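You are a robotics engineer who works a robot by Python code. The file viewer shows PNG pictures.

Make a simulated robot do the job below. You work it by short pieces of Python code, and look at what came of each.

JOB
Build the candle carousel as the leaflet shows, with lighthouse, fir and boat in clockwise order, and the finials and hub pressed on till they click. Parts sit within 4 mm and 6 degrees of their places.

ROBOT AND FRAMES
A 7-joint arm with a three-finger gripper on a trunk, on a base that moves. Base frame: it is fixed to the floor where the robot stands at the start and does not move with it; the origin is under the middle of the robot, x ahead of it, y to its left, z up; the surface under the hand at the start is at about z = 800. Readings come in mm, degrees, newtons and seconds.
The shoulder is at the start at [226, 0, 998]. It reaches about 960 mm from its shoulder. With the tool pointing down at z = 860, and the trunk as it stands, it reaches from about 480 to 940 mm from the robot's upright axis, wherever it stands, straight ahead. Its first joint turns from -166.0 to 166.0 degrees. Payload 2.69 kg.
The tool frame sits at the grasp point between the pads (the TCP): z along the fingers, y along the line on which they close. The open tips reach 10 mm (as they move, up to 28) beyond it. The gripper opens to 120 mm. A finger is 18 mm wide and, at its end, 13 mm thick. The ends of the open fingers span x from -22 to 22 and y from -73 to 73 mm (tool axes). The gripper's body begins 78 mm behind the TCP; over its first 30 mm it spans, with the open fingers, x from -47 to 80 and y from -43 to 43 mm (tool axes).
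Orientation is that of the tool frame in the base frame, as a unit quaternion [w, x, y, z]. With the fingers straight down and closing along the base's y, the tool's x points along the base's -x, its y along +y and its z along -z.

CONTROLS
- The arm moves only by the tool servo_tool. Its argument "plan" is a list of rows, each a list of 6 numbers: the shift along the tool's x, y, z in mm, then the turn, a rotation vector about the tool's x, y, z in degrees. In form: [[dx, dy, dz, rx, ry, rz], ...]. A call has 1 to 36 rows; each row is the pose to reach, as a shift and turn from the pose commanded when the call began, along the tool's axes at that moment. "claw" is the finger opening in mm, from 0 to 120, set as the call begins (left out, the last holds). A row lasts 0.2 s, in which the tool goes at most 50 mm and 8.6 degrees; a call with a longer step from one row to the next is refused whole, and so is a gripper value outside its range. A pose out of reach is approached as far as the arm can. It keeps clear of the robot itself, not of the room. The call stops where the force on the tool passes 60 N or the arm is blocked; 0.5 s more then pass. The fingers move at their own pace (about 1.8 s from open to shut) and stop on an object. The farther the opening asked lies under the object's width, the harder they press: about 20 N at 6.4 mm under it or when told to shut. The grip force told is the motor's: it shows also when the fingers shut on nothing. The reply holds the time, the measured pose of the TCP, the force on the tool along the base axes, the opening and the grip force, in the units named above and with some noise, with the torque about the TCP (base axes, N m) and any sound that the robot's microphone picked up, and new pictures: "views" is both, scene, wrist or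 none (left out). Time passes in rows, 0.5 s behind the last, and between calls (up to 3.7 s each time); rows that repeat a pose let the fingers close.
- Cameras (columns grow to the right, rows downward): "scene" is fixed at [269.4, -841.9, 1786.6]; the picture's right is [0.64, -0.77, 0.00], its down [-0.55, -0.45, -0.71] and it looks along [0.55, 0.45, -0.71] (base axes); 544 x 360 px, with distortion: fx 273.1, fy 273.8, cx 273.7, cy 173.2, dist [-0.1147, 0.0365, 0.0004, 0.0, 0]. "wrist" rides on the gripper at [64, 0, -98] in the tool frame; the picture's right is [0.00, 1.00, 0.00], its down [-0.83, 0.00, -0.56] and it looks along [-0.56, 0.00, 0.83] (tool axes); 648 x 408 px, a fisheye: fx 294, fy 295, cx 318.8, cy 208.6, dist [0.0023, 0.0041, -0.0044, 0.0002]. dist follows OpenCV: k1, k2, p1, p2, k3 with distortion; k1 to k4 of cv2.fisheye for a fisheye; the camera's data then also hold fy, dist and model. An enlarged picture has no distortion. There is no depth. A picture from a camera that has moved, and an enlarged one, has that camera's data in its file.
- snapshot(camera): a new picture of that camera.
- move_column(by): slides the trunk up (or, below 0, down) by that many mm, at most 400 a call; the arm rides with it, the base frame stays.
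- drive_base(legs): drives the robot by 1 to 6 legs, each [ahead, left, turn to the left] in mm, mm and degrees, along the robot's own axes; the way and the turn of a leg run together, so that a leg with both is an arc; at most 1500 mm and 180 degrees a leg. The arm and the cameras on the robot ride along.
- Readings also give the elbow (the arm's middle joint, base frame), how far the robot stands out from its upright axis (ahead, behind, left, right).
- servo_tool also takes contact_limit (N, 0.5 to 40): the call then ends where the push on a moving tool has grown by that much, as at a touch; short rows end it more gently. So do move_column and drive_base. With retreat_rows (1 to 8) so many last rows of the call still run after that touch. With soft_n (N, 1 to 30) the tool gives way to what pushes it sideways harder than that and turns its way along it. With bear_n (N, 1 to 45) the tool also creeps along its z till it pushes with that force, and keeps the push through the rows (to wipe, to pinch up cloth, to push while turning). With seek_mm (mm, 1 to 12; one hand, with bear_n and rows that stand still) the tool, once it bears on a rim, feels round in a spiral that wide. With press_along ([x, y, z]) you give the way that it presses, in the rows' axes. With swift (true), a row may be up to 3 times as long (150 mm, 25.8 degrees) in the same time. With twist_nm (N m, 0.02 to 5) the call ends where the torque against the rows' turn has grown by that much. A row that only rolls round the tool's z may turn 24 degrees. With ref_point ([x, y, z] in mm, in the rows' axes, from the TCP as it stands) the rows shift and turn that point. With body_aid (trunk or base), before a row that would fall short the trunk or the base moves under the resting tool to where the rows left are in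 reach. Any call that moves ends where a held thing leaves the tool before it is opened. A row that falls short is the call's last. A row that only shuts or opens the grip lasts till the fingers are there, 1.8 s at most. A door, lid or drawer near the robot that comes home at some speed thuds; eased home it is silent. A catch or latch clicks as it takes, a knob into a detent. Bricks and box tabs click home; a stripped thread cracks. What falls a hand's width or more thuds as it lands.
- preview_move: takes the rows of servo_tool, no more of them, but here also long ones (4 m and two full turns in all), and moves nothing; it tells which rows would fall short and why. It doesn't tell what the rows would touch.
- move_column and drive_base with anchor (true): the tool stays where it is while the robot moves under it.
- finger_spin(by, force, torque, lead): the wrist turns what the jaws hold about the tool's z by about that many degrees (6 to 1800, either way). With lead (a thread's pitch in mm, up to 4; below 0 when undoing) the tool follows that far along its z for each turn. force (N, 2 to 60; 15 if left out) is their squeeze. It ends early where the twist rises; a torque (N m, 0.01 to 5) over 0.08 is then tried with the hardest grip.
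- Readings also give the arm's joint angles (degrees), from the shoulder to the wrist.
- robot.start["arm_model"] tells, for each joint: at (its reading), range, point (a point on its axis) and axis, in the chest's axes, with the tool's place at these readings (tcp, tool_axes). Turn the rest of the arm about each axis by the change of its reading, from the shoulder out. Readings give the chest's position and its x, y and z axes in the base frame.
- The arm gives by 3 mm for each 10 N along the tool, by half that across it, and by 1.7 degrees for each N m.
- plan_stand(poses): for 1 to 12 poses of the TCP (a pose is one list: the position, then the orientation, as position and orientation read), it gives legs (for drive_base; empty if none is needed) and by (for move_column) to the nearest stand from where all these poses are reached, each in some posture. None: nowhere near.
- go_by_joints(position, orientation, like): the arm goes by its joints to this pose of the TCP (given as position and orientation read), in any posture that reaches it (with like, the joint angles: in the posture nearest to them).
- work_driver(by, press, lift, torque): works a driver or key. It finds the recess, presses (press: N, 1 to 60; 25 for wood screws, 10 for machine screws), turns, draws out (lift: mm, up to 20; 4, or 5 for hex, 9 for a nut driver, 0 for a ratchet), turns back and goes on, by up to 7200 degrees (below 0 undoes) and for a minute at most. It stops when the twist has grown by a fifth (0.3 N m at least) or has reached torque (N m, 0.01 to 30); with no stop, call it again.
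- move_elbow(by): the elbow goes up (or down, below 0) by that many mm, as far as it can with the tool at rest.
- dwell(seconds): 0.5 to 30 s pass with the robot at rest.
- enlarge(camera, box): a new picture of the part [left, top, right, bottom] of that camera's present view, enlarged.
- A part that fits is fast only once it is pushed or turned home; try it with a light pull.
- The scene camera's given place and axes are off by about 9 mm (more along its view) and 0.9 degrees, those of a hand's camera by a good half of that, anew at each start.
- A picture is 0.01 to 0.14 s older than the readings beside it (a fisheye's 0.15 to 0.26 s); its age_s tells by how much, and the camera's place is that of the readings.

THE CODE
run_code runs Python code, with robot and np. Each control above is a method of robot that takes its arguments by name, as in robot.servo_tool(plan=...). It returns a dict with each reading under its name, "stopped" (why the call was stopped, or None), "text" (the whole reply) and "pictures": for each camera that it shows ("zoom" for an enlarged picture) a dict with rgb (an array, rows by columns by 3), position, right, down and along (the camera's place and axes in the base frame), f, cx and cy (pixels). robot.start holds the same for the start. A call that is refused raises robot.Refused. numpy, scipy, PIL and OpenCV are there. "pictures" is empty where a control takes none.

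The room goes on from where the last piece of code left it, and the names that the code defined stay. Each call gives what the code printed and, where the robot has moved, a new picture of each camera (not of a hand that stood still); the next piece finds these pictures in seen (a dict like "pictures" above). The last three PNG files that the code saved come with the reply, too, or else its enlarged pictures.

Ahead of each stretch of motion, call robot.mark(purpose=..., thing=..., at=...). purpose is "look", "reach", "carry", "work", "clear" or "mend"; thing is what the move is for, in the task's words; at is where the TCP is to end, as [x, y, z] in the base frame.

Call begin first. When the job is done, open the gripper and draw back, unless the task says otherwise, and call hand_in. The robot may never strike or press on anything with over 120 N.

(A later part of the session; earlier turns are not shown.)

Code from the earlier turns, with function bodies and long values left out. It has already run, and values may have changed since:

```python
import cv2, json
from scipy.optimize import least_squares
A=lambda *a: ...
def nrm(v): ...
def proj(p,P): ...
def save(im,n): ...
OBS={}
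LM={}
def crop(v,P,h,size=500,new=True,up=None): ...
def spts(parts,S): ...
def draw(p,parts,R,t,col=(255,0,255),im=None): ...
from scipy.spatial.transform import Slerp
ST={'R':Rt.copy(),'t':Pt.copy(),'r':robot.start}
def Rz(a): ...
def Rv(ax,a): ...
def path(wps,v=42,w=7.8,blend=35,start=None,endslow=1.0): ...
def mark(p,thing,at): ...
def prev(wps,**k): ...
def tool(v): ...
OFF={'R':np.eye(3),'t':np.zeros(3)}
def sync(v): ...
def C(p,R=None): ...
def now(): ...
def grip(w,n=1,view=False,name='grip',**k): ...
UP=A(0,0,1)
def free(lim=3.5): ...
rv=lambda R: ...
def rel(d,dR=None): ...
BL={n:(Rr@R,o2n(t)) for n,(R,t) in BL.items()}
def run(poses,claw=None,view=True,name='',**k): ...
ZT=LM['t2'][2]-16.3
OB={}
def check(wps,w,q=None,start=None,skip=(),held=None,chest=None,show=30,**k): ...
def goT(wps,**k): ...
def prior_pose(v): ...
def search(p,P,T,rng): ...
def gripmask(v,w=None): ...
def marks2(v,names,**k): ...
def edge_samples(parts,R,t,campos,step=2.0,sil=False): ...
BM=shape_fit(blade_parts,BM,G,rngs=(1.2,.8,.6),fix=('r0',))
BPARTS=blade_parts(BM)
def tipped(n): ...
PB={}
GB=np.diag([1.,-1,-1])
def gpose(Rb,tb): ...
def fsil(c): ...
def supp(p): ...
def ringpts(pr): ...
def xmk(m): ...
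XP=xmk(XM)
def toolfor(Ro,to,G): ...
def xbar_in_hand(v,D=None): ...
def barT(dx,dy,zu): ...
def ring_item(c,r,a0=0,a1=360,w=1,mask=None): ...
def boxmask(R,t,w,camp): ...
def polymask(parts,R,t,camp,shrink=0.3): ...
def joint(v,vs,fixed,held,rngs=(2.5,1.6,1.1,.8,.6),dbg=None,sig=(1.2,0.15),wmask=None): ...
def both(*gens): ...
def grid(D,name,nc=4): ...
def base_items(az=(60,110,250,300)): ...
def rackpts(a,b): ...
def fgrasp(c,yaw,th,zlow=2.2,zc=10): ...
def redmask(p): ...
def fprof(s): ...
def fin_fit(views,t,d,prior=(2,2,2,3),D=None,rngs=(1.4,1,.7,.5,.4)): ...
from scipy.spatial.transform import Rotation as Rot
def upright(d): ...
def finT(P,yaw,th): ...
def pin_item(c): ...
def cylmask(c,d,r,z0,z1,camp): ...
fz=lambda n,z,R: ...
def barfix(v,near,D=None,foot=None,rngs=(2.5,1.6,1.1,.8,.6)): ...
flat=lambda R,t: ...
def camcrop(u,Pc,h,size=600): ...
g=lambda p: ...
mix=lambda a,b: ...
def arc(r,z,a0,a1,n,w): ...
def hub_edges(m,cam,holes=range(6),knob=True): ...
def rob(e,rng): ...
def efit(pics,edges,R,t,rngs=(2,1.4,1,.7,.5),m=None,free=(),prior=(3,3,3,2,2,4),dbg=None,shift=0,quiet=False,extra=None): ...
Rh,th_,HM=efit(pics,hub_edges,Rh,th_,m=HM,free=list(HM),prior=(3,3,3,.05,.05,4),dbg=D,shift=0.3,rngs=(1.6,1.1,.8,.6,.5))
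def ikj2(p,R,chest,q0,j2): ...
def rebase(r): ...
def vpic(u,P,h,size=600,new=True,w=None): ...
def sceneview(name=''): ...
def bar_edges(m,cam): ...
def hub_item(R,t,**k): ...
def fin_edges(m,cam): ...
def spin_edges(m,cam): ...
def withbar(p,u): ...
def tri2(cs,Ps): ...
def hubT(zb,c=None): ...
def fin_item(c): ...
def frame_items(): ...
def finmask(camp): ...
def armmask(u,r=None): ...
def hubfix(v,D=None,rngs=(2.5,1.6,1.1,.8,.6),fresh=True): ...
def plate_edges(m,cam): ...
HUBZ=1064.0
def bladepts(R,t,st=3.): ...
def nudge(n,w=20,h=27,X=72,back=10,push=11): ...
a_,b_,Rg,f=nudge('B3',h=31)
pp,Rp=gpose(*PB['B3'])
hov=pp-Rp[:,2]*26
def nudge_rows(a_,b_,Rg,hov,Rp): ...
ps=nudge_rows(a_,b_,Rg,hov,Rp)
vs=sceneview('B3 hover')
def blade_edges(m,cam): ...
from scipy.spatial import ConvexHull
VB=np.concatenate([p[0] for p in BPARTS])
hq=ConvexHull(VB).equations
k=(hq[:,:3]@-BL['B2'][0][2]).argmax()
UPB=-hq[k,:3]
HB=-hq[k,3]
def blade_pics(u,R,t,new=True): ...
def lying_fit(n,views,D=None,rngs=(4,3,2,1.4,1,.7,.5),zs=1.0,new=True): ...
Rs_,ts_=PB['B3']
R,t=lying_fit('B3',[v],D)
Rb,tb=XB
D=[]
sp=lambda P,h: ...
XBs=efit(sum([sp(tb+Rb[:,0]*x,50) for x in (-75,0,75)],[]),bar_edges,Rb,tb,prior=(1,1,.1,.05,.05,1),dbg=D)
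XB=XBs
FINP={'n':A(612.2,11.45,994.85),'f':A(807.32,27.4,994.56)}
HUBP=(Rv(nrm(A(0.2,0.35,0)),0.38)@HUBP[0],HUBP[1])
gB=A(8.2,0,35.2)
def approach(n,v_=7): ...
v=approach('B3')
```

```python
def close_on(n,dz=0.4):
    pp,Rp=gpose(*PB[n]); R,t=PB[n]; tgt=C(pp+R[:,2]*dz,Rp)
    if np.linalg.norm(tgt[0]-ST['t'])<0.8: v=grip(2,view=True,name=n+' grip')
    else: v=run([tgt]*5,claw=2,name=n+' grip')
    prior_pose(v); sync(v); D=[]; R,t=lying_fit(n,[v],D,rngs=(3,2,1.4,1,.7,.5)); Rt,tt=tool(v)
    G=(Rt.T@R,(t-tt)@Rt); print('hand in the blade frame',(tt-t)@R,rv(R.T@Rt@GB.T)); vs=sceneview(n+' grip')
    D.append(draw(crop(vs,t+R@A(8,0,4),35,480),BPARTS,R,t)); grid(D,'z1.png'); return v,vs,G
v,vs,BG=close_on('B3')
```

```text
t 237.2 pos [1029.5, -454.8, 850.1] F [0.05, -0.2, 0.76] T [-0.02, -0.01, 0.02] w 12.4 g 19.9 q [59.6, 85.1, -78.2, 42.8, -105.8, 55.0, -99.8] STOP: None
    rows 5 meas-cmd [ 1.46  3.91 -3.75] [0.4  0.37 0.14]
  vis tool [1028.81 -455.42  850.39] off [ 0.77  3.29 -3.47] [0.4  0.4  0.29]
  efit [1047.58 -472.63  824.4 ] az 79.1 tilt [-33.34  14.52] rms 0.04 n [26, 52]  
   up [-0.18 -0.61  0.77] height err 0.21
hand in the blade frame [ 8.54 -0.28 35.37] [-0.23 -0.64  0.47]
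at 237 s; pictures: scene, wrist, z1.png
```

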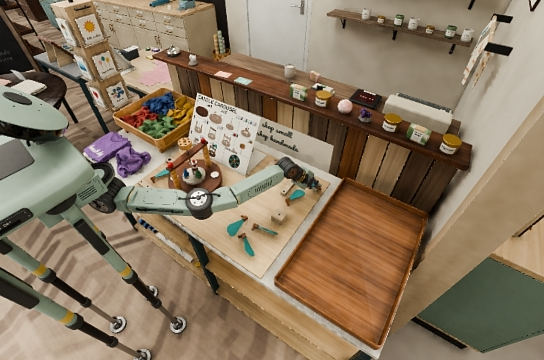

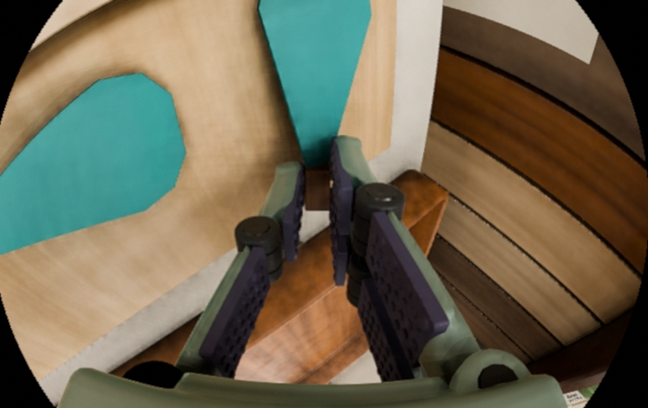

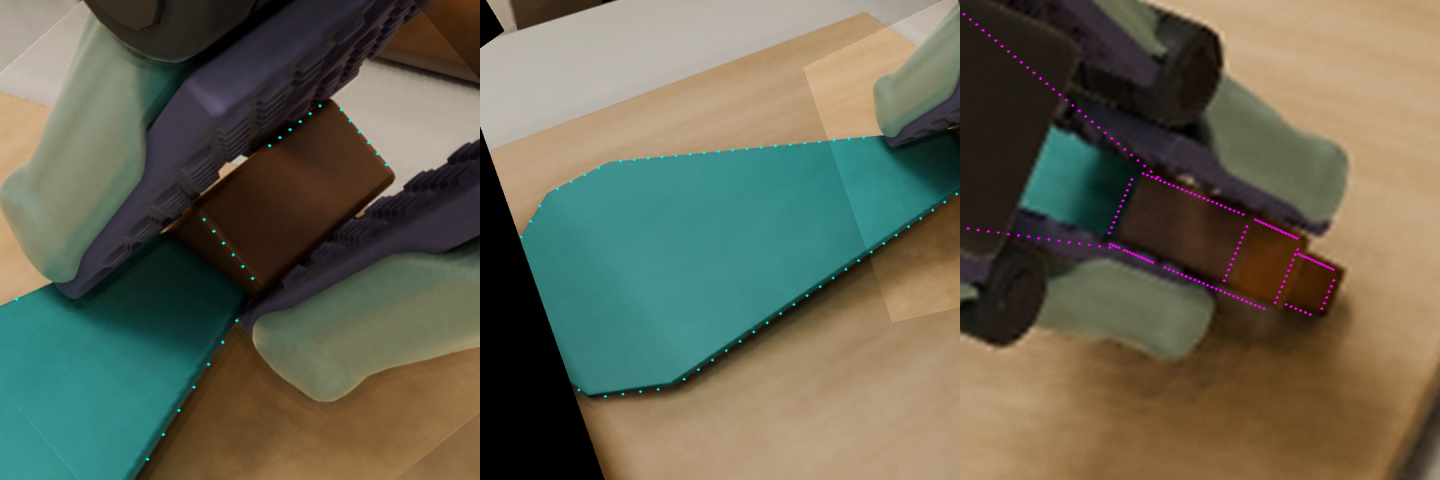

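```python
def slot(k,dz=0,hub=None):
    """blade pose for hole k of the hub, its peg tip dz above the hub's top (dz=-15.85: seated)"""
    Rh,th=hub or HUBP; Rb=Rh@Rz(60*k); return Rb,th+Rb@A(HM['rh'],0,BM['pl']+dz)
def slotT(k,dz,d=(0,0,0)): Rb,tb=slot(k,dz); return toolfor(Rb,tb+Rb@np.array(d,float),BG)
def heldpts(): P=bladepts(*BG,6.); return P
def carry_wps(k,dz,via,lift=45):
    R_,t_=now(); Pt,Rt2=slotT(k,dz); return R_,t_,Pt,Rt2
def swing(R0,R1,u,turn):
    """orientation on the way from R0 to R1, turning about the vertical by about 'turn' degrees in all"""
    M=Rz(-turn)@R1; return Rz(turn*u)@Slerp([0,1],Rot.from_matrix([R0,M]))(min(1,u*1.25)).as_matrix()
OB.pop('B3'); K=2
R_,t_=now(); Pt,Rt2=slotT(K,5); print(Pt,np.degrees(np.arctan2(Rt2[1,0],Rt2[0,0])))
wps=[(t_+A(-12,4,45),R_),(A(810,-270,1085),swing(R_,Rt2,.55,107)),(Pt+A(2,-55,20),swing(R_,Rt2,.95,107)),(Pt+A(0,0,16),Rt2),(Pt,Rt2)]
BLD=[22,90,30,9]
check(wps,12.4,held=heldpts(),skip=('table',),blend=BLD,show=60,v=40,endslow=2.5); prev([C(*w) for w in wps],blend=BLD,v=40)
print(np.array([p for p,_ in path(wps,start=now(),blend=BLD,v=40,endslow=2.5)]).round(1)[-8:])
```

```text
[ 681.82   15.95 1120.48] -173.6104359245563
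 rows 22 err 0.1 q [  69.  115.  -54.  111.  -50.  111. -128.] margin [85.  8. 69. 36. 58.  0. 40.] maxstep 6.0 elbow [ 488. -250. 1208.]
    {'held': (1, 'rack2', 0), 'finger': (17, 'hub', 21), 'knuckle': (34, 'B2', 0), 'link': (41, 'B2', 0), 'body': (55, 'rack2', 0), 'camera': (58, 'rack2', 0)}
20 every row is in reach
[[ 728.5 -120.9 1120.8]
 [ 710.4  -87.7 1128.8]
 [ 693.3  -55.5 1136.2]
 [ 684.3  -26.3 1139. ]
 [ 682.5   -2.4 1137.8]
 [ 681.9   14.1 1134.2]
 [ 681.8   15.9 1124.2]
 [ 681.8   15.9 1120.5]]
at 237 s; pictures: scene, wrist
```

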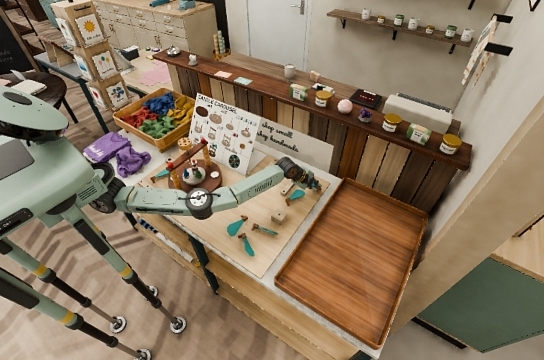

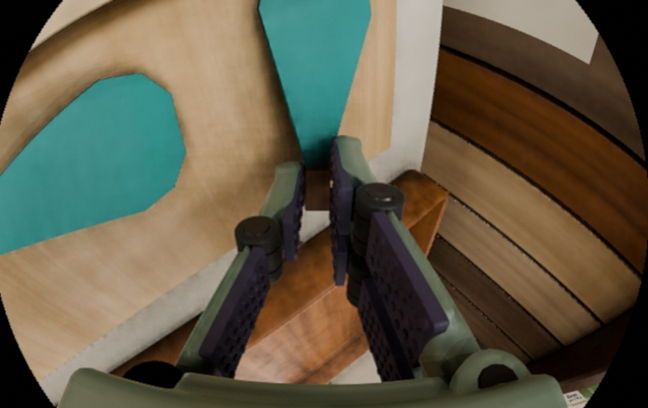

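```python
wps[0]=(t_+A(-10,-8,45),R_)
check(wps,12.4,held=heldpts(),skip=('table',),blend=BLD,show=20,v=40,endslow=2.5)
def carry(wps,name,blend=BLD):
    mark('carry','blade',wps[-1][0]); R_,t_=now(); d=nrm(wps[0][0]-t_)
    ps=[rel(d*4)]+path([C(*w) for w in wps],blend=blend,v=40,endslow=2.5); ps+=[ps[-1]]*3
    v=run(ps,name=name); free(); return v,sceneview(name)
v,vs=carry(wps,'B3 over')
Rt,tt=tool(v); D=[crop(v,HUBP[1],45,700)['rgb'],crop(vs,HUBP[1]+A(-30,0,10),90,700)['rgb']]; save(np.hstack(D),'z1.png')
```

```text
rows 22 err 0.1 q [  69.  115.  -54.  111.  -50.  111. -128.] margin [85.  8. 69. 36. 59.  0. 41.] maxstep 7.0 elbow [ 488. -250. 1208.]
    {'held': (3, 'rack2', 0), 'finger': (17, 'hub', 21)}
t 242.5 pos [681.4, 12.4, 1122.6] F [0.08, 0.14, -0.1] T [0.0, 0.0, -0.01] w 12.4 g 20.6 q [70.7, 116.7, -53.8, 110.9, -49.2, 109.5, -129.7] STOP: None
    rows 26 meas-cmd [ 0.35 -0.26 -1.34] [ 0.25 -0.01  0.21]
at 243 s; pictures: scene, wrist, z1.png
```

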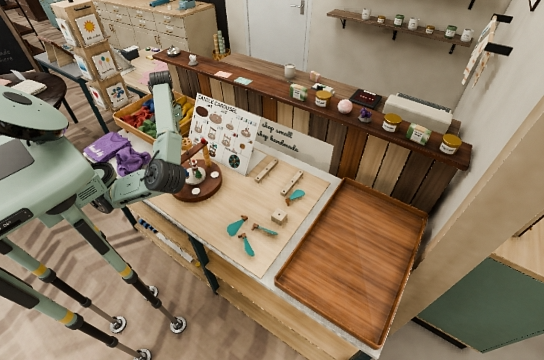

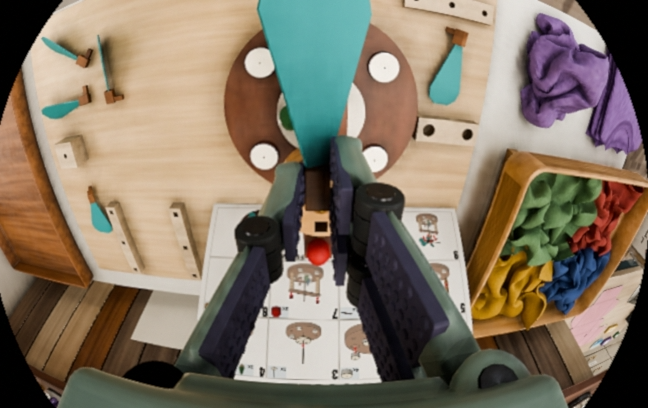

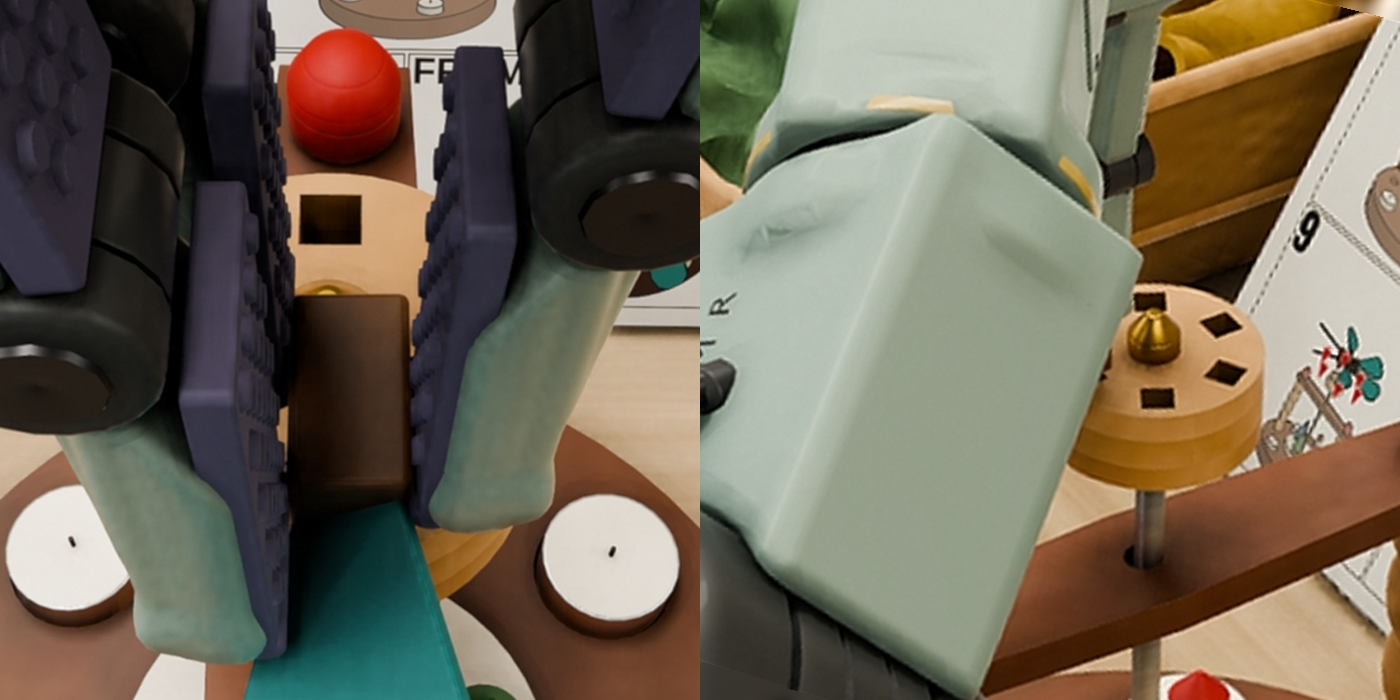

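```python
dRv=lambda r:Rot.from_rotvec(np.radians(r)).as_matrix()
PIV=A(709.5,19.1,830.); SET={}     # blades already in the hub: k -> pose in the hub's frame
def occluders(camp,hub,blade=None,skip=None):
    Rh,th=hub; ms=[polymask(XP,*XB,camp,0.4),finmask(camp),cylmask(th,Rh[:,2],28.3,-23.4,-0.5,camp),cylmask(th,Rh[:,2],6.3,0.4,7,camp)]
    ms+=[cylmask(A(*LM[n][:2],842.7),UP,15,0,139,camp) for n in('hn','hf')]
    for k,(Rk,tk) in SET.items(): ms.append(polymask(BPARTS,Rh@Rk,th+Rh@tk,camp,0.3 if skip==k else -0.8))
    if blade is not None: ms.append(polymask(BPARTS,*blade,camp,0.3 if skip=='held' else -0.8))
    def m(P):
        ok=np.ones(len(P),bool)
        for f in ms: ok&=f(P)
        return ok
    return m
def fit_all(v,vs,K,D=None,rngs=(3,2,1.4,1,.7,.5),hubsig=(0.5,0.12,0.6),gsig=(0.5,0.6),base=None,fresh=True,use_scene=True):
    global HUBP,BG
    if fresh: prior_pose(v); marks2(v,['tnl','tnr','tfl','tfr','k1','k2','k4'])
    Rt,tt=tool(v); names=[n for i,n in OBS if i==v.id]; R0,t0=v.R.copy(),v.t.copy(); Rh0,th0=HUBP; Rb0,tb0=Rt@BG[0],tt+Rt@BG[1]; gm=gripmask(v); cb=tb0+Rb0@A(8,0,10)
    Fw=lambda P,x:(P-tt)@dRv(x[3:6]).T+tt+x[:3]; Bw=lambda P,x:(P-tt-x[:3])@dRv(x[3:6])+tt
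    Hb=lambda P,x:(P-th0)@dRv(x[9:12]).T+th0+x[6:9]; Bl=lambda P,x:(P-cb)@dRv(x[15:18]).T+cb+x[12:15]
    ow=occluders(t0,HUBP,(Rb0,tb0)); owb=occluders(t0,HUBP,(Rb0,tb0),'held'); it=[]
    def add(u,gen,c,h,X,vis,w=1.,size=600):
        P,T,W=gen(u.t); p=crop(u,c,h,size,new=False); uv=proj(p,P); W=W*((uv>4)&(uv<size-4)).all(1)
        if u.cam=='wrist': q=proj(v.pic(),P); W=W*((q>3).all(1)&(q[:,0]<644)&(q[:,1]<404))
        k=W>0
        if k.sum()<4: return
        P,T,W=P[k],T[k],W[k]; k=vis(P)
        if k.sum()>=4: it.append((crop(u,c,h,size),P[k],T[k],W[k]*w,X))
    for gen,c,h in frame_items()+base_items(base or range(15,360,60)): add(v,gen,c,h,Bw,lambda P:ow(P)&gm(P,1.5))
    holes=[k for k in range(6) if k not in SET]
    add(v,hub_item(Rh0,th0,holes=holes),th0-A(0,0,6),38,lambda P,x:Bw(Hb(P,x),x),lambda P:ow(P)&gm(P,0.6),1.5,800)
    def bgen(cam): P,T,W=blade_edges(None,(cam-tb0)@Rb0); return P@Rb0.T+tb0,T@Rb0.T,W
    for c,h in ((A(10,0,10),22),(A(68,0,8),40)): add(v,bgen,tb0+Rb0@c,h,Bl,lambda P:gm(P,-0.6),1.2,700)
    if use_scene:
        am=armmask(vs,v.read); bm=boxmask(Rt,tt,v.read['gripper_width'],vs.t); os_=occluders(vs.t,HUBP,(Rb0,tb0)); osb=occluders(vs.t,HUBP,(Rb0,tb0),'held')
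        add(vs,hub_item(Rh0,th0,holes=holes),th0-A(0,0,8),40,Hb,lambda P:am(P)&bm(P,1)&os_(P),0.7)
        for c,h in ((A(5,0,0),25),(A(68,0,8),45)): add(vs,bgen,tb0+Rb0@c,h,lambda P,x:Fw(Bl(P,x),x),lambda P:am(P)&bm(P,1)&osb(P),0.6,500)
    x=np.zeros(18)
    for rng in rngs:
        Ms=[(p,P,X)+search(p,X(P,x),T,rng)+(W,) for p,P,T,W,X in it]
        def g(x):
            e=rob(np.concatenate([((proj(p,X(P,x))-tgt)*nn).sum(1)*w*W*px for p,P,X,tgt,nn,w,px,W in Ms]),rng)
            for n in names: q=(Bw(LM[n],x)-t0)@R0; e=np.r_[e,(q-OBS[v.id,n]*np.linalg.norm(q))*(1.0 if n[0]=='t' else 1.0)]
            th=th0+x[6:9]; ax=(dRv(x[9:12])@Rh0)[:,2]
            return np.r_[e,0.3*x[:3]/1.5,0.3*x[3:6]/0.2,0.3*x[6:8]/hubsig[0],0.3*(th[2]-HUBZ)/hubsig[1],0.3*x[11]/hubsig[2],0.3*(ax-nrm(th-PIV))[:2]*57.3/0.15,0.3*x[12:15]/gsig[0],0.3*x[15:18]/gsig[1]]
        so=least_squares(g,x,max_nfev=12); x=so.x
    if D is not None:
        for p,P,X,tgt,nn,w,px,W in Ms:
            im=p['rgb'].copy()
            for q in proj(p,X(P,x))[w>0]: cv2.circle(im,(int(round(q[0]*16)),int(round(q[1]*16))),22,(255,0,255),-1,cv2.LINE_AA,4)
            D.append(im)
    v.R=dRv(x[3:6])@R0; v.t=Fw(t0,x); HUBP=(dRv(x[9:12])@Rh0,th0+x[6:9]); Rb1,tb1=dRv(x[15:18])@Rb0,Bl(tb0,x); BG=(Rt.T@Rb1,(tb1-tt)@Rt)
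    Rt,tt=tool(v); Rb,tb=Rt@BG[0],tt+Rt@BG[1]; Rs,ts=slot(K,0); tipv=A(0,0,-BM['pl']); e=(tb+Rb@tipv-ts-Rs@tipv)@Rs
    print('  tool',x[:6].round(2),'hub',HUBP[1],round(float(np.degrees(np.arctan2(HUBP[0][1,0],HUBP[0][0,0]))),2),'in hand',x[12:].round(2),(tt-tb)@Rb,'rms',np.sqrt((so.fun**2).mean()).round(3))
    print('  PEG TIP from the hole (out, ccw, up)',e,'turn',rv(Rs.T@Rb)); return e
HUBZ=1064.1; D=[]; e=fit_all(v,vs,K,D); grid(D,'z1.png')
```

```text
pnp ['tnl', 'tnr', 'tfr', 'k1', 'k2', 'k4'] [] d [ 0.05  0.21 -0.42 -0.02 -0.04  0.04] res [0.14 0.18 0.06 0.01 0.06 0.03]
  tool [ 0.35  0.4  -1.01 -0.12  0.   -0.02] hub [ 711.     18.84 1064.19] 65.86 in hand [ 0.05 -0.02  0.12 -0.   -0.03 -0.13] [ 8.58 -0.3  35.25] rms 0.07
  PEG TIP from the hole (out, ccw, up) [0.31 2.92 5.57] turn [0.08 0.43 0.04]
at 243 s; pictures: z1.png
```

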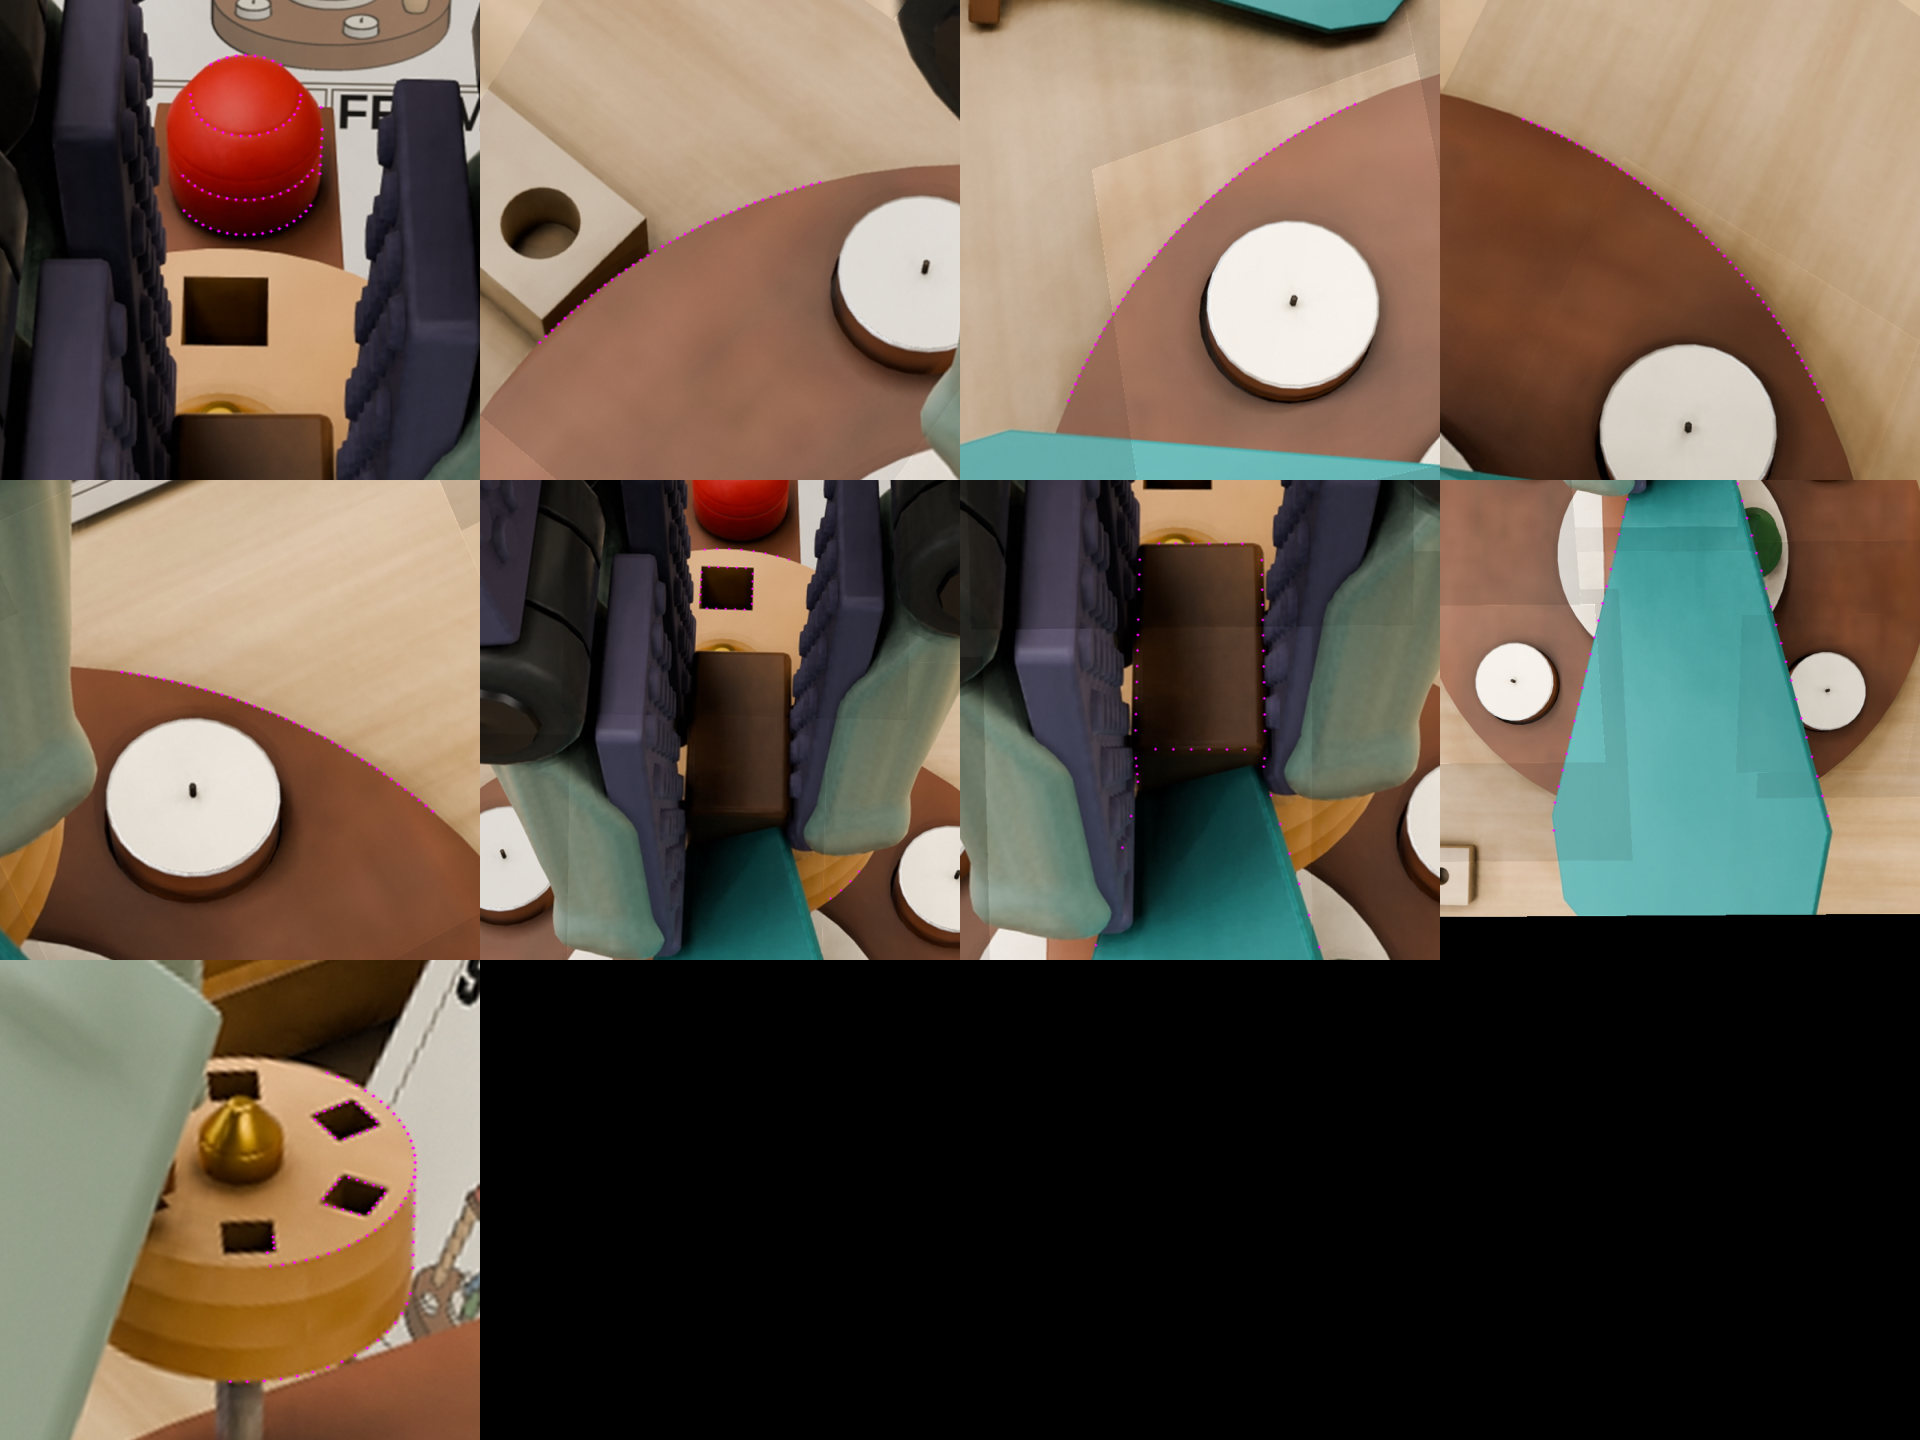

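```python
def rsync(v):
    sync(v)
rsync(v)
def slot_rows(zs,d=(0,0,0)): return [C(*slotT(K,z,d)) for z in zs]
mark('carry','blade',slotT(K,-15.85)[0])
v=run(slot_rows([4.2,2.6,2,2,2]),contact_limit=3,name='B3 near'); free(); vs=sceneview('B3 near')
D=[]; e=fit_all(v,vs,K,D,rngs=(2,1.4,1,.7,.5)); rsync(v); Rs,ts=slot(K,-15.85); Rt,tt=tool(v)
grid([D[-4],D[-3],draw(crop(vs,ts+A(0,0,5),25,480),BPARTS,Rt@BG[0],tt+Rt@BG[1])],'z1.png')
```

```text
vis tool [ 681.48   13.16 1120.96] off [ 0.43  0.5  -2.98] [ 0.23 -0.    0.39]
t 243.7 pos [682.1, 14.5, 1118.8] F [-0.25, 0.34, -0.14] T [-0.01, -0.01, 0.0] w 12.4 g 19.9 q [70.0, 116.7, -54.6, 110.8, -49.0, 109.4, -129.4] STOP: None
    rows 5 meas-cmd [ 0.66 -1.07 -1.65] [0.41 0.14 0.25]
  pnp ['tnl', 'tnr', 'tfr', 'k1', 'k2', 'k4'] [] d [ 0.09 -0.04 -0.15  0.03  0.07 -0.  ] res [0.14 0.14 0.04 0.04 0.04 0.03]
  tool [ 0.45  0.18 -0.72 -0.08  0.03 -0.01] hub [ 710.95   18.8  1064.18] 65.89 in hand [ 0.02 -0.01  0.06 -0.   -0.05 -0.  ] [ 8.57 -0.31 35.19] rms 0.071
  PEG TIP from the hole (out, ccw, up) [-0.78  0.31  2.1 ] turn [-0.08 -0.18 -0.01]
  vis tool [ 682.8    15.77 1117.52] off [ 1.36  0.2  -2.93] [0.28 0.24 0.42]
at 244 s; pictures: scene, wrist, z1.png
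```

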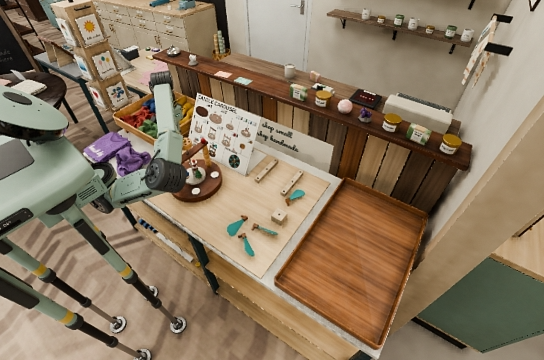

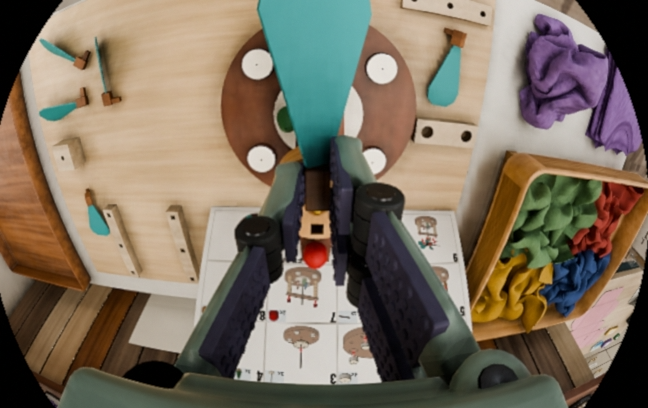

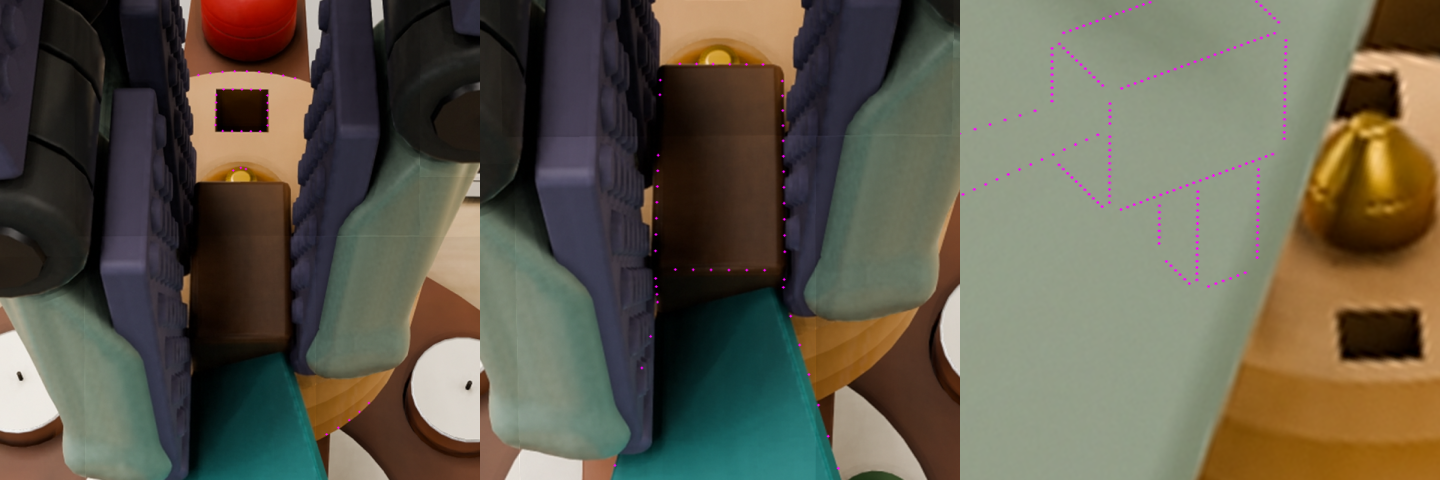

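```python
def insert(name,zs=(1.9,1.5,0.7,-0.2,-1.2,-2.6,-4.8,-7.5,-10.5,-13,-14.8,-15.8,-16.6,-16.6),d=(0,0,0),lim=2.5):
    mark('carry','blade',slotT(K,-15.85)[0])
    v=run(slot_rows(zs,d),contact_limit=lim,name=name); vs=sceneview(name); return v,vs
v,vs=insert('B3 down')
D=[]; e=fit_all(v,vs,K,D,rngs=(3,2,1.4,1,.7,.5),hubsig=(1,.15,1.5)); Rs,ts=slot(K,-15.85); Rt,tt=tool(v)
grid([D[-4],D[-3],draw(crop(vs,ts+A(0,0,5),35,480),BPARTS,Rt@BG[0],tt+Rt@BG[1])],'z1.png')
```

```text
t 247.1 pos [681.8, 16.6, 1101.3] F [-0.3, -0.1, 0.1] T [0.0, 0.0, -0.01] w 12.4 g 20.2 q [70.8, 115.9, -55.9, 113.2, -49.8, 107.4, -129.2] STOP: stopped in row 14: the force on the tool changed by as much as was asked; the commanded pose now lies on the row's line, as far along as the tool got
    rows 14 meas-cmd [ 1.44  0.74 -0.42] [0.47 0.32 0.24]
  pnp ['tnl', 'tnr', 'tfr', 'k1', 'k2', 'k4'] [] d [ 0.08  1.12 -0.21 -0.03  0.02  0.05] res [0.11 0.22 0.09 0.04 0.04 0.01]
  tool [ 0.43  0.33 -0.96 -0.12  0.02 -0.01] hub [ 711.01   18.97 1064.18] 65.8 in hand [-0.05 -0.01  0.12  0.02 -0.04 -0.  ] [ 8.5  -0.33 35.08] rms 0.071
  PEG TIP from the hole (out, ccw, up) [ -0.06  -0.2  -14.81] turn [-0.1  -0.13  0.08]
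at 247 s; pictures: scene, wrist, z1.png
```

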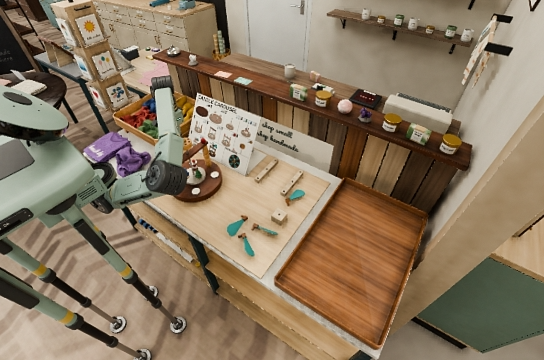

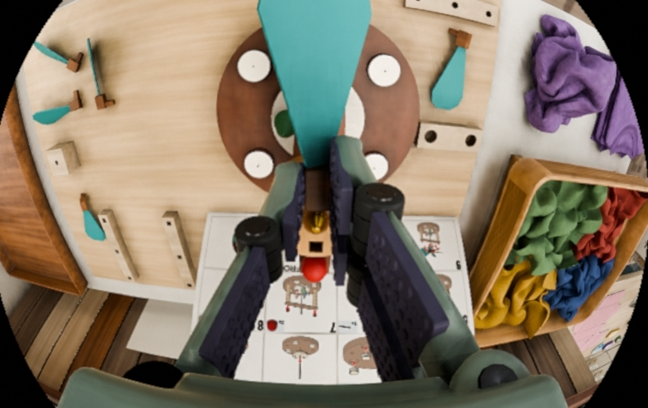

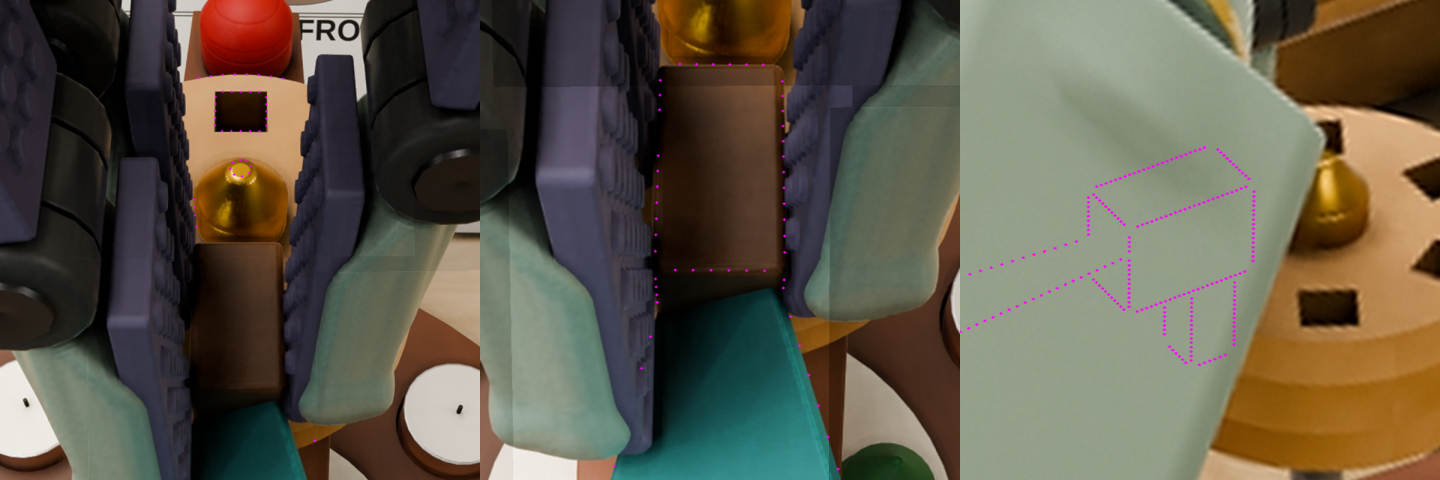

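```python
def seat(k):
    SET[k]=(Rz(60*k),Rz(60*k)@A(HM['rh'],0,0)); Rh,th=HUBP
    for j,(Rk,tk) in SET.items(): OB['s%d'%j]=bladepts(Rh@Rk,th+Rh@tk)
seat(K); rsync(v); R_,t_=now()
pp,Rp=gpose(*PB['B2']); hov=pp-Rp[:,2]*26
wps=[(t_+A(0,0,30),R_),(A(700,-75,1128),swing(R_,Rp,.16,-193)),(A(850,-280,1020),swing(R_,Rp,.7,-193)),(hov-Rp[:,2]*40,Rp),(hov,Rp)]
BL2=[10,40,70,20]
q1,st1=check(wps,18,blend=BL2,show=40,skip=('s2',),endslow=2); check(wps,18,blend=BL2,show=20,endslow=2); prev([C(*w) for w in wps],blend=BL2,endslow=2)
check([(pp,Rp)],19,q=q1,start=st1,v=7,skip=('B2','table'))
print(np.array([p for p,_ in path(wps,start=now(),blend=BL2,endslow=2)]).round(1)[:6])
```

```text
vis tool [ 682.03   16.43 1100.5 ] off [ 1.66  0.56 -2.45] [0.33 0.43 0.42]
 rows 30 err 0.2 q [  49.  104. -116.   56. -100.   93.    7.] margin [71.  2. 31. 36. 64.  6. 42.] maxstep 9.0 elbow [ 603. -209. 1110.]
    {'finger': (3, 'rack2', 29), 'knuckle': (29, 'rack2', 29)}
 rows 30 err 0.2 q [  49.  104. -116.   56. -100.   93.    7.] margin [71.  2. 31. 36. 64.  6. 42.] maxstep 9.0 elbow [ 603. -209. 1110.]
    {'finger': (3, 's2', 0)}
30 would fall short: row 26 (row 26: joint 7 at its end (1 is at the shoulder); short by 11.0 mm and 196.0 degrees; another posture of the arm reaches the last pose; with body_aid the robot looks for a place from which the rows are in reach)
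 rows 6 err 0.0 q [  50.  103. -116.   55. -101.   91.    7.] margin [114.  20.  31.  53.  63.  22. 165.] maxstep 1.0 elbow [ 600. -215. 1100.]
    {'finger': (3, 'rack2', 0), 'knuckle': (9, 'rack2', 5), 'link': (22, 'rack2', 5)}
[[ 682.    16.4 1114. ]
 [ 684.4    4.5 1130.2]
 [ 688.7  -17.8 1129.6]
 [ 693.2  -40.  1128.9]
 [ 699.1  -61.2 1126.7]
 [ 706.9  -80.  1122.4]]
at 247 s; pictures: scene, wrist
```

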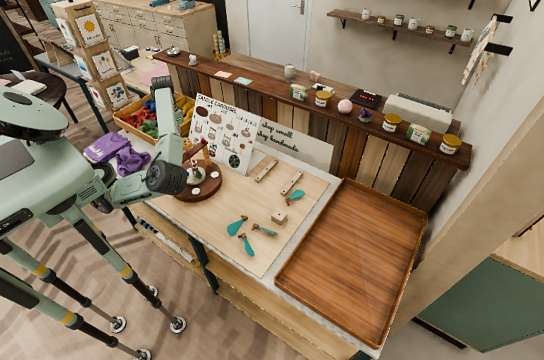

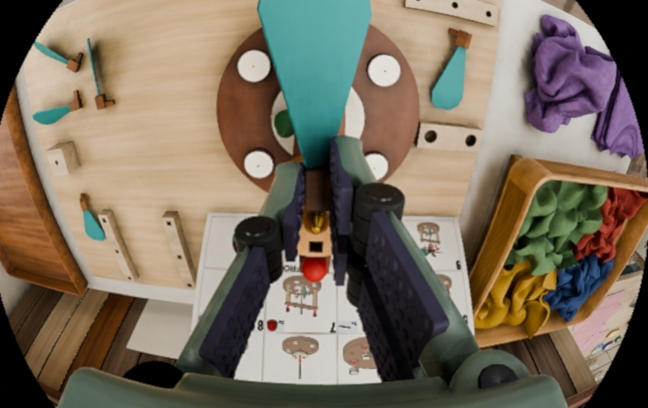

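```python
def rows(poses,start=None):
    R0,t0=start or (ST['R'],ST['t']); out=[]; last=np.zeros(3)
    for p,R in poses:
        r=np.degrees(Rot.from_matrix(R0.T@R).as_rotvec()); a=np.linalg.norm(r)
        if a>90:
            r2=r*(1-360/a)
            if np.linalg.norm(r2-last)<np.linalg.norm(r-last): r=r2
        last=r; out.append([float(x) for x in np.r_[(p-t0)@R0,r]])
    return out
hov=pp-Rp[:,2]*25-Rp[:,0]*6+Rp[:,1]*2
wps=[(t_+A(0,0,30),R_),(A(700,-75,1128),swing(R_,Rp,.16,-193)),(A(840,-285,1020),swing(R_,Rp,.7,-193)),(hov-Rp[:,2]*30+A(-4,0,14),Rp),(hov,Rp)]
q1,st1=check(wps,18,blend=BL2,show=40,skip=('s2',),endslow=2)
ps=[rel([0,0,5])]+path([C(*w) for w in wps],blend=BL2,endslow=2); ps+=[ps[-1]]
txt=robot.preview_move(plan=rows(ps))['text']; print(len(ps),txt); assert 'every row' in txt
mark('clear','blade',t_+A(0,0,30)); grip(18)
mark('reach','blade',pp)
v=run(ps,claw=19,name='B2 hover'); free(); vs=sceneview('B2 hover')
prior_pose(v); marks2(v,['k4','k5','k6']); sync(v); D=[]; lying_fit('B2',[v],D)
D.append(crop(vs,A(680,19,1050),100,600)['rgb']); grid(D,'z1.png')
```

```text
rows 30 err 0.2 q [  50.  105. -115.   58. -100.   94.    8.] margin [70.  2. 32. 36. 64.  6. 42.] maxstep 8.0 elbow [ 597. -214. 1113.]
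    {'finger': (8, 'hub', 0), 'knuckle': (31, 'rack2', 29)}
32 every row is in reach
t 247.6 pos [681.8, 16.6, 1101.3] F [-0.04, -0.31, 0.33] T [0.0, -0.01, -0.01] w 17.4 g 0.1 q [70.8, 115.9, -55.9, 113.2, -49.8, 107.4, -129.2] STOP: None
    rows 1 meas-cmd [ 1.44  0.74 -1.65] [0.47 0.32 0.24]
t 254.2 pos [901.7, -373.9, 868.0] F [-0.1, -0.7, 0.1] T [0.0, 0.01, -0.03] w 18.5 g 0.1 q [52.4, 98.8, -103.4, 58.4, -111.3, 99.6, 6.9] STOP: None
    rows 32 meas-cmd [ 0.57  3.2  -5.58] [0.12 0.48 0.3 ]
  pnp ['k4'] ['k5:out', 'k6:out'] d [ 0.79 -0.72 -0.22  0.06  0.02  0.02] res [0.01]
  vis tool [ 902.99 -375.09  867.21] off [ 1.86  2.01 -6.37] [0.3  0.54 0.56]
  efit [ 888.12 -410.54  823.62] az -7.71 tilt [13.07 33.9 ] rms 0.079 n [55, 53]  
   up [-0.19 -0.61  0.77] height err -0.56
at 254 s; pictures: scene, wrist, z1.png
```

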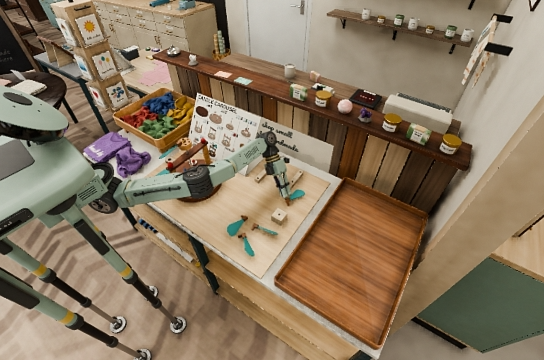

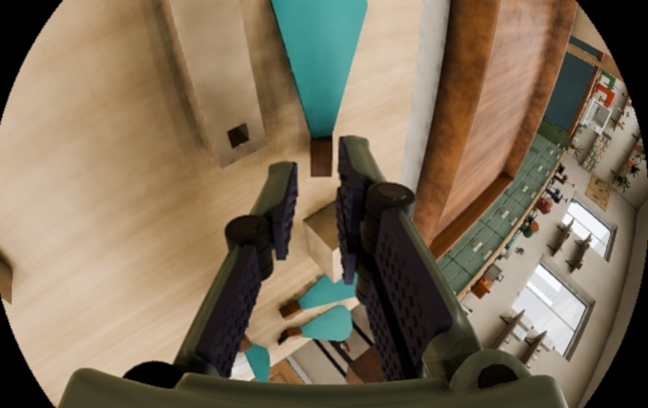

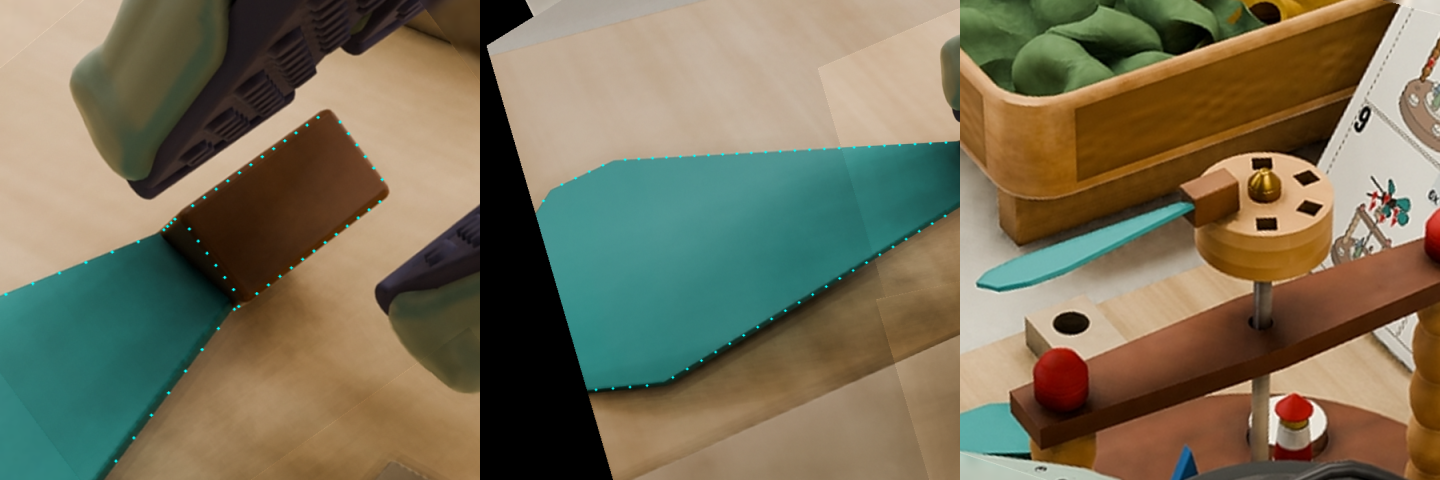

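```python
def hub_scene(vs,D=None,rngs=(3,2,1.4,1,.7),blades=True,sig=(2,4)):
    global HUBP
    Rh,th=HUBP; holes=[k for k in range(6) if k not in SET]
    for it in range(2):
        p=vpic(vs,th-A(0,0,6),42,700); f=p['vis']; oc=occluders(vs.t,(Rh,th)); p['vis']=lambda Q:f(Q)&oc(Q)
        Rh,th=efit([p],lambda m,c:hub_edges(m,c,holes=holes),Rh,th,m=HM,rngs=rngs if it==0 else (1,.7),prior=(sig[0],sig[0],.2,1,1,sig[1]),dbg=D if it else None,quiet=it==0,extra=lambda R,t:np.r_[0.3*(t[2]-HUBZ)/0.08,0.3*(R[:,2]-nrm(t-PIV))[:2]*57.3/0.15])
    HUBP=(Rh,th)
    for k,(Rk,tk) in (SET.items() if blades else ()):
        R,t=Rh@Rk,th+Rh@tk; oc=occluders(vs.t,HUBP,skip=k); pics=blade_pics(vs,R,t)
        for p in pics: p['vis']=(lambda f:lambda Q:f(Q)&oc(Q))(p['vis'])
        Rn,tn=Rh@Rz(60*k),th+Rh@Rz(60*k)@A(HM['rh'],0,0)
        R,t=efit(pics,blade_edges,R,t,rngs=(3,2,1.4,1,.7),prior=(3,3,3,3,3,3),quiet=True,dbg=D,extra=lambda R,t:0.3*((t-tn)@Rn)[:2]/0.3)
        print('  blade',k,'off',(t-tn)@Rn,'turn',rv(Rn.T@R)); SET[k]=(Rh.T@R,(t-th)@Rh)
    for j,(Rk,tk) in SET.items(): OB['s%d'%j]=bladepts(Rh@Rk,th+Rh@tk)
D=[]; hub_scene(vs,D); grid(D,'z2.png')
v=approach('B2')
```

```text
efit [ 710.03   19.29 1064.12] az 66.0 tilt [ 0.11 -0.1 ] rms 0.058 n [211]  
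  blade 2 off [ 0.23 -0.15  0.79] turn [-0.74  3.46 -1.12]
t 255.9 pos [903.3, -388.8, 848.9] F [0.3, 0.2, 0.1] T [0.0, -0.02, 0.02] w 18.5 g 0.0 q [50.9, 96.9, -104.6, 53.2, -111.9, 97.9, 4.8] STOP: None
    rows 7 meas-cmd [ 1.02  4.   -6.79] [0.38 0.47 0.06]
  vis tool [ 903.36 -389.36  849.27] off [ 1.08  3.43 -6.42] [0.46 0.62 0.36]
  efit [ 887.28 -409.41  823.48] az -7.51 tilt [12.7  34.16] rms 0.071 n [54, 53]  
   up [-0.18 -0.61  0.77] height err -0.71
hand in the blade frame, off by [0.25 0.02 0.22] [ 0.45  0.57 -0.03]
at 256 s; pictures: scene, wrist, z2.png, z1.png
```

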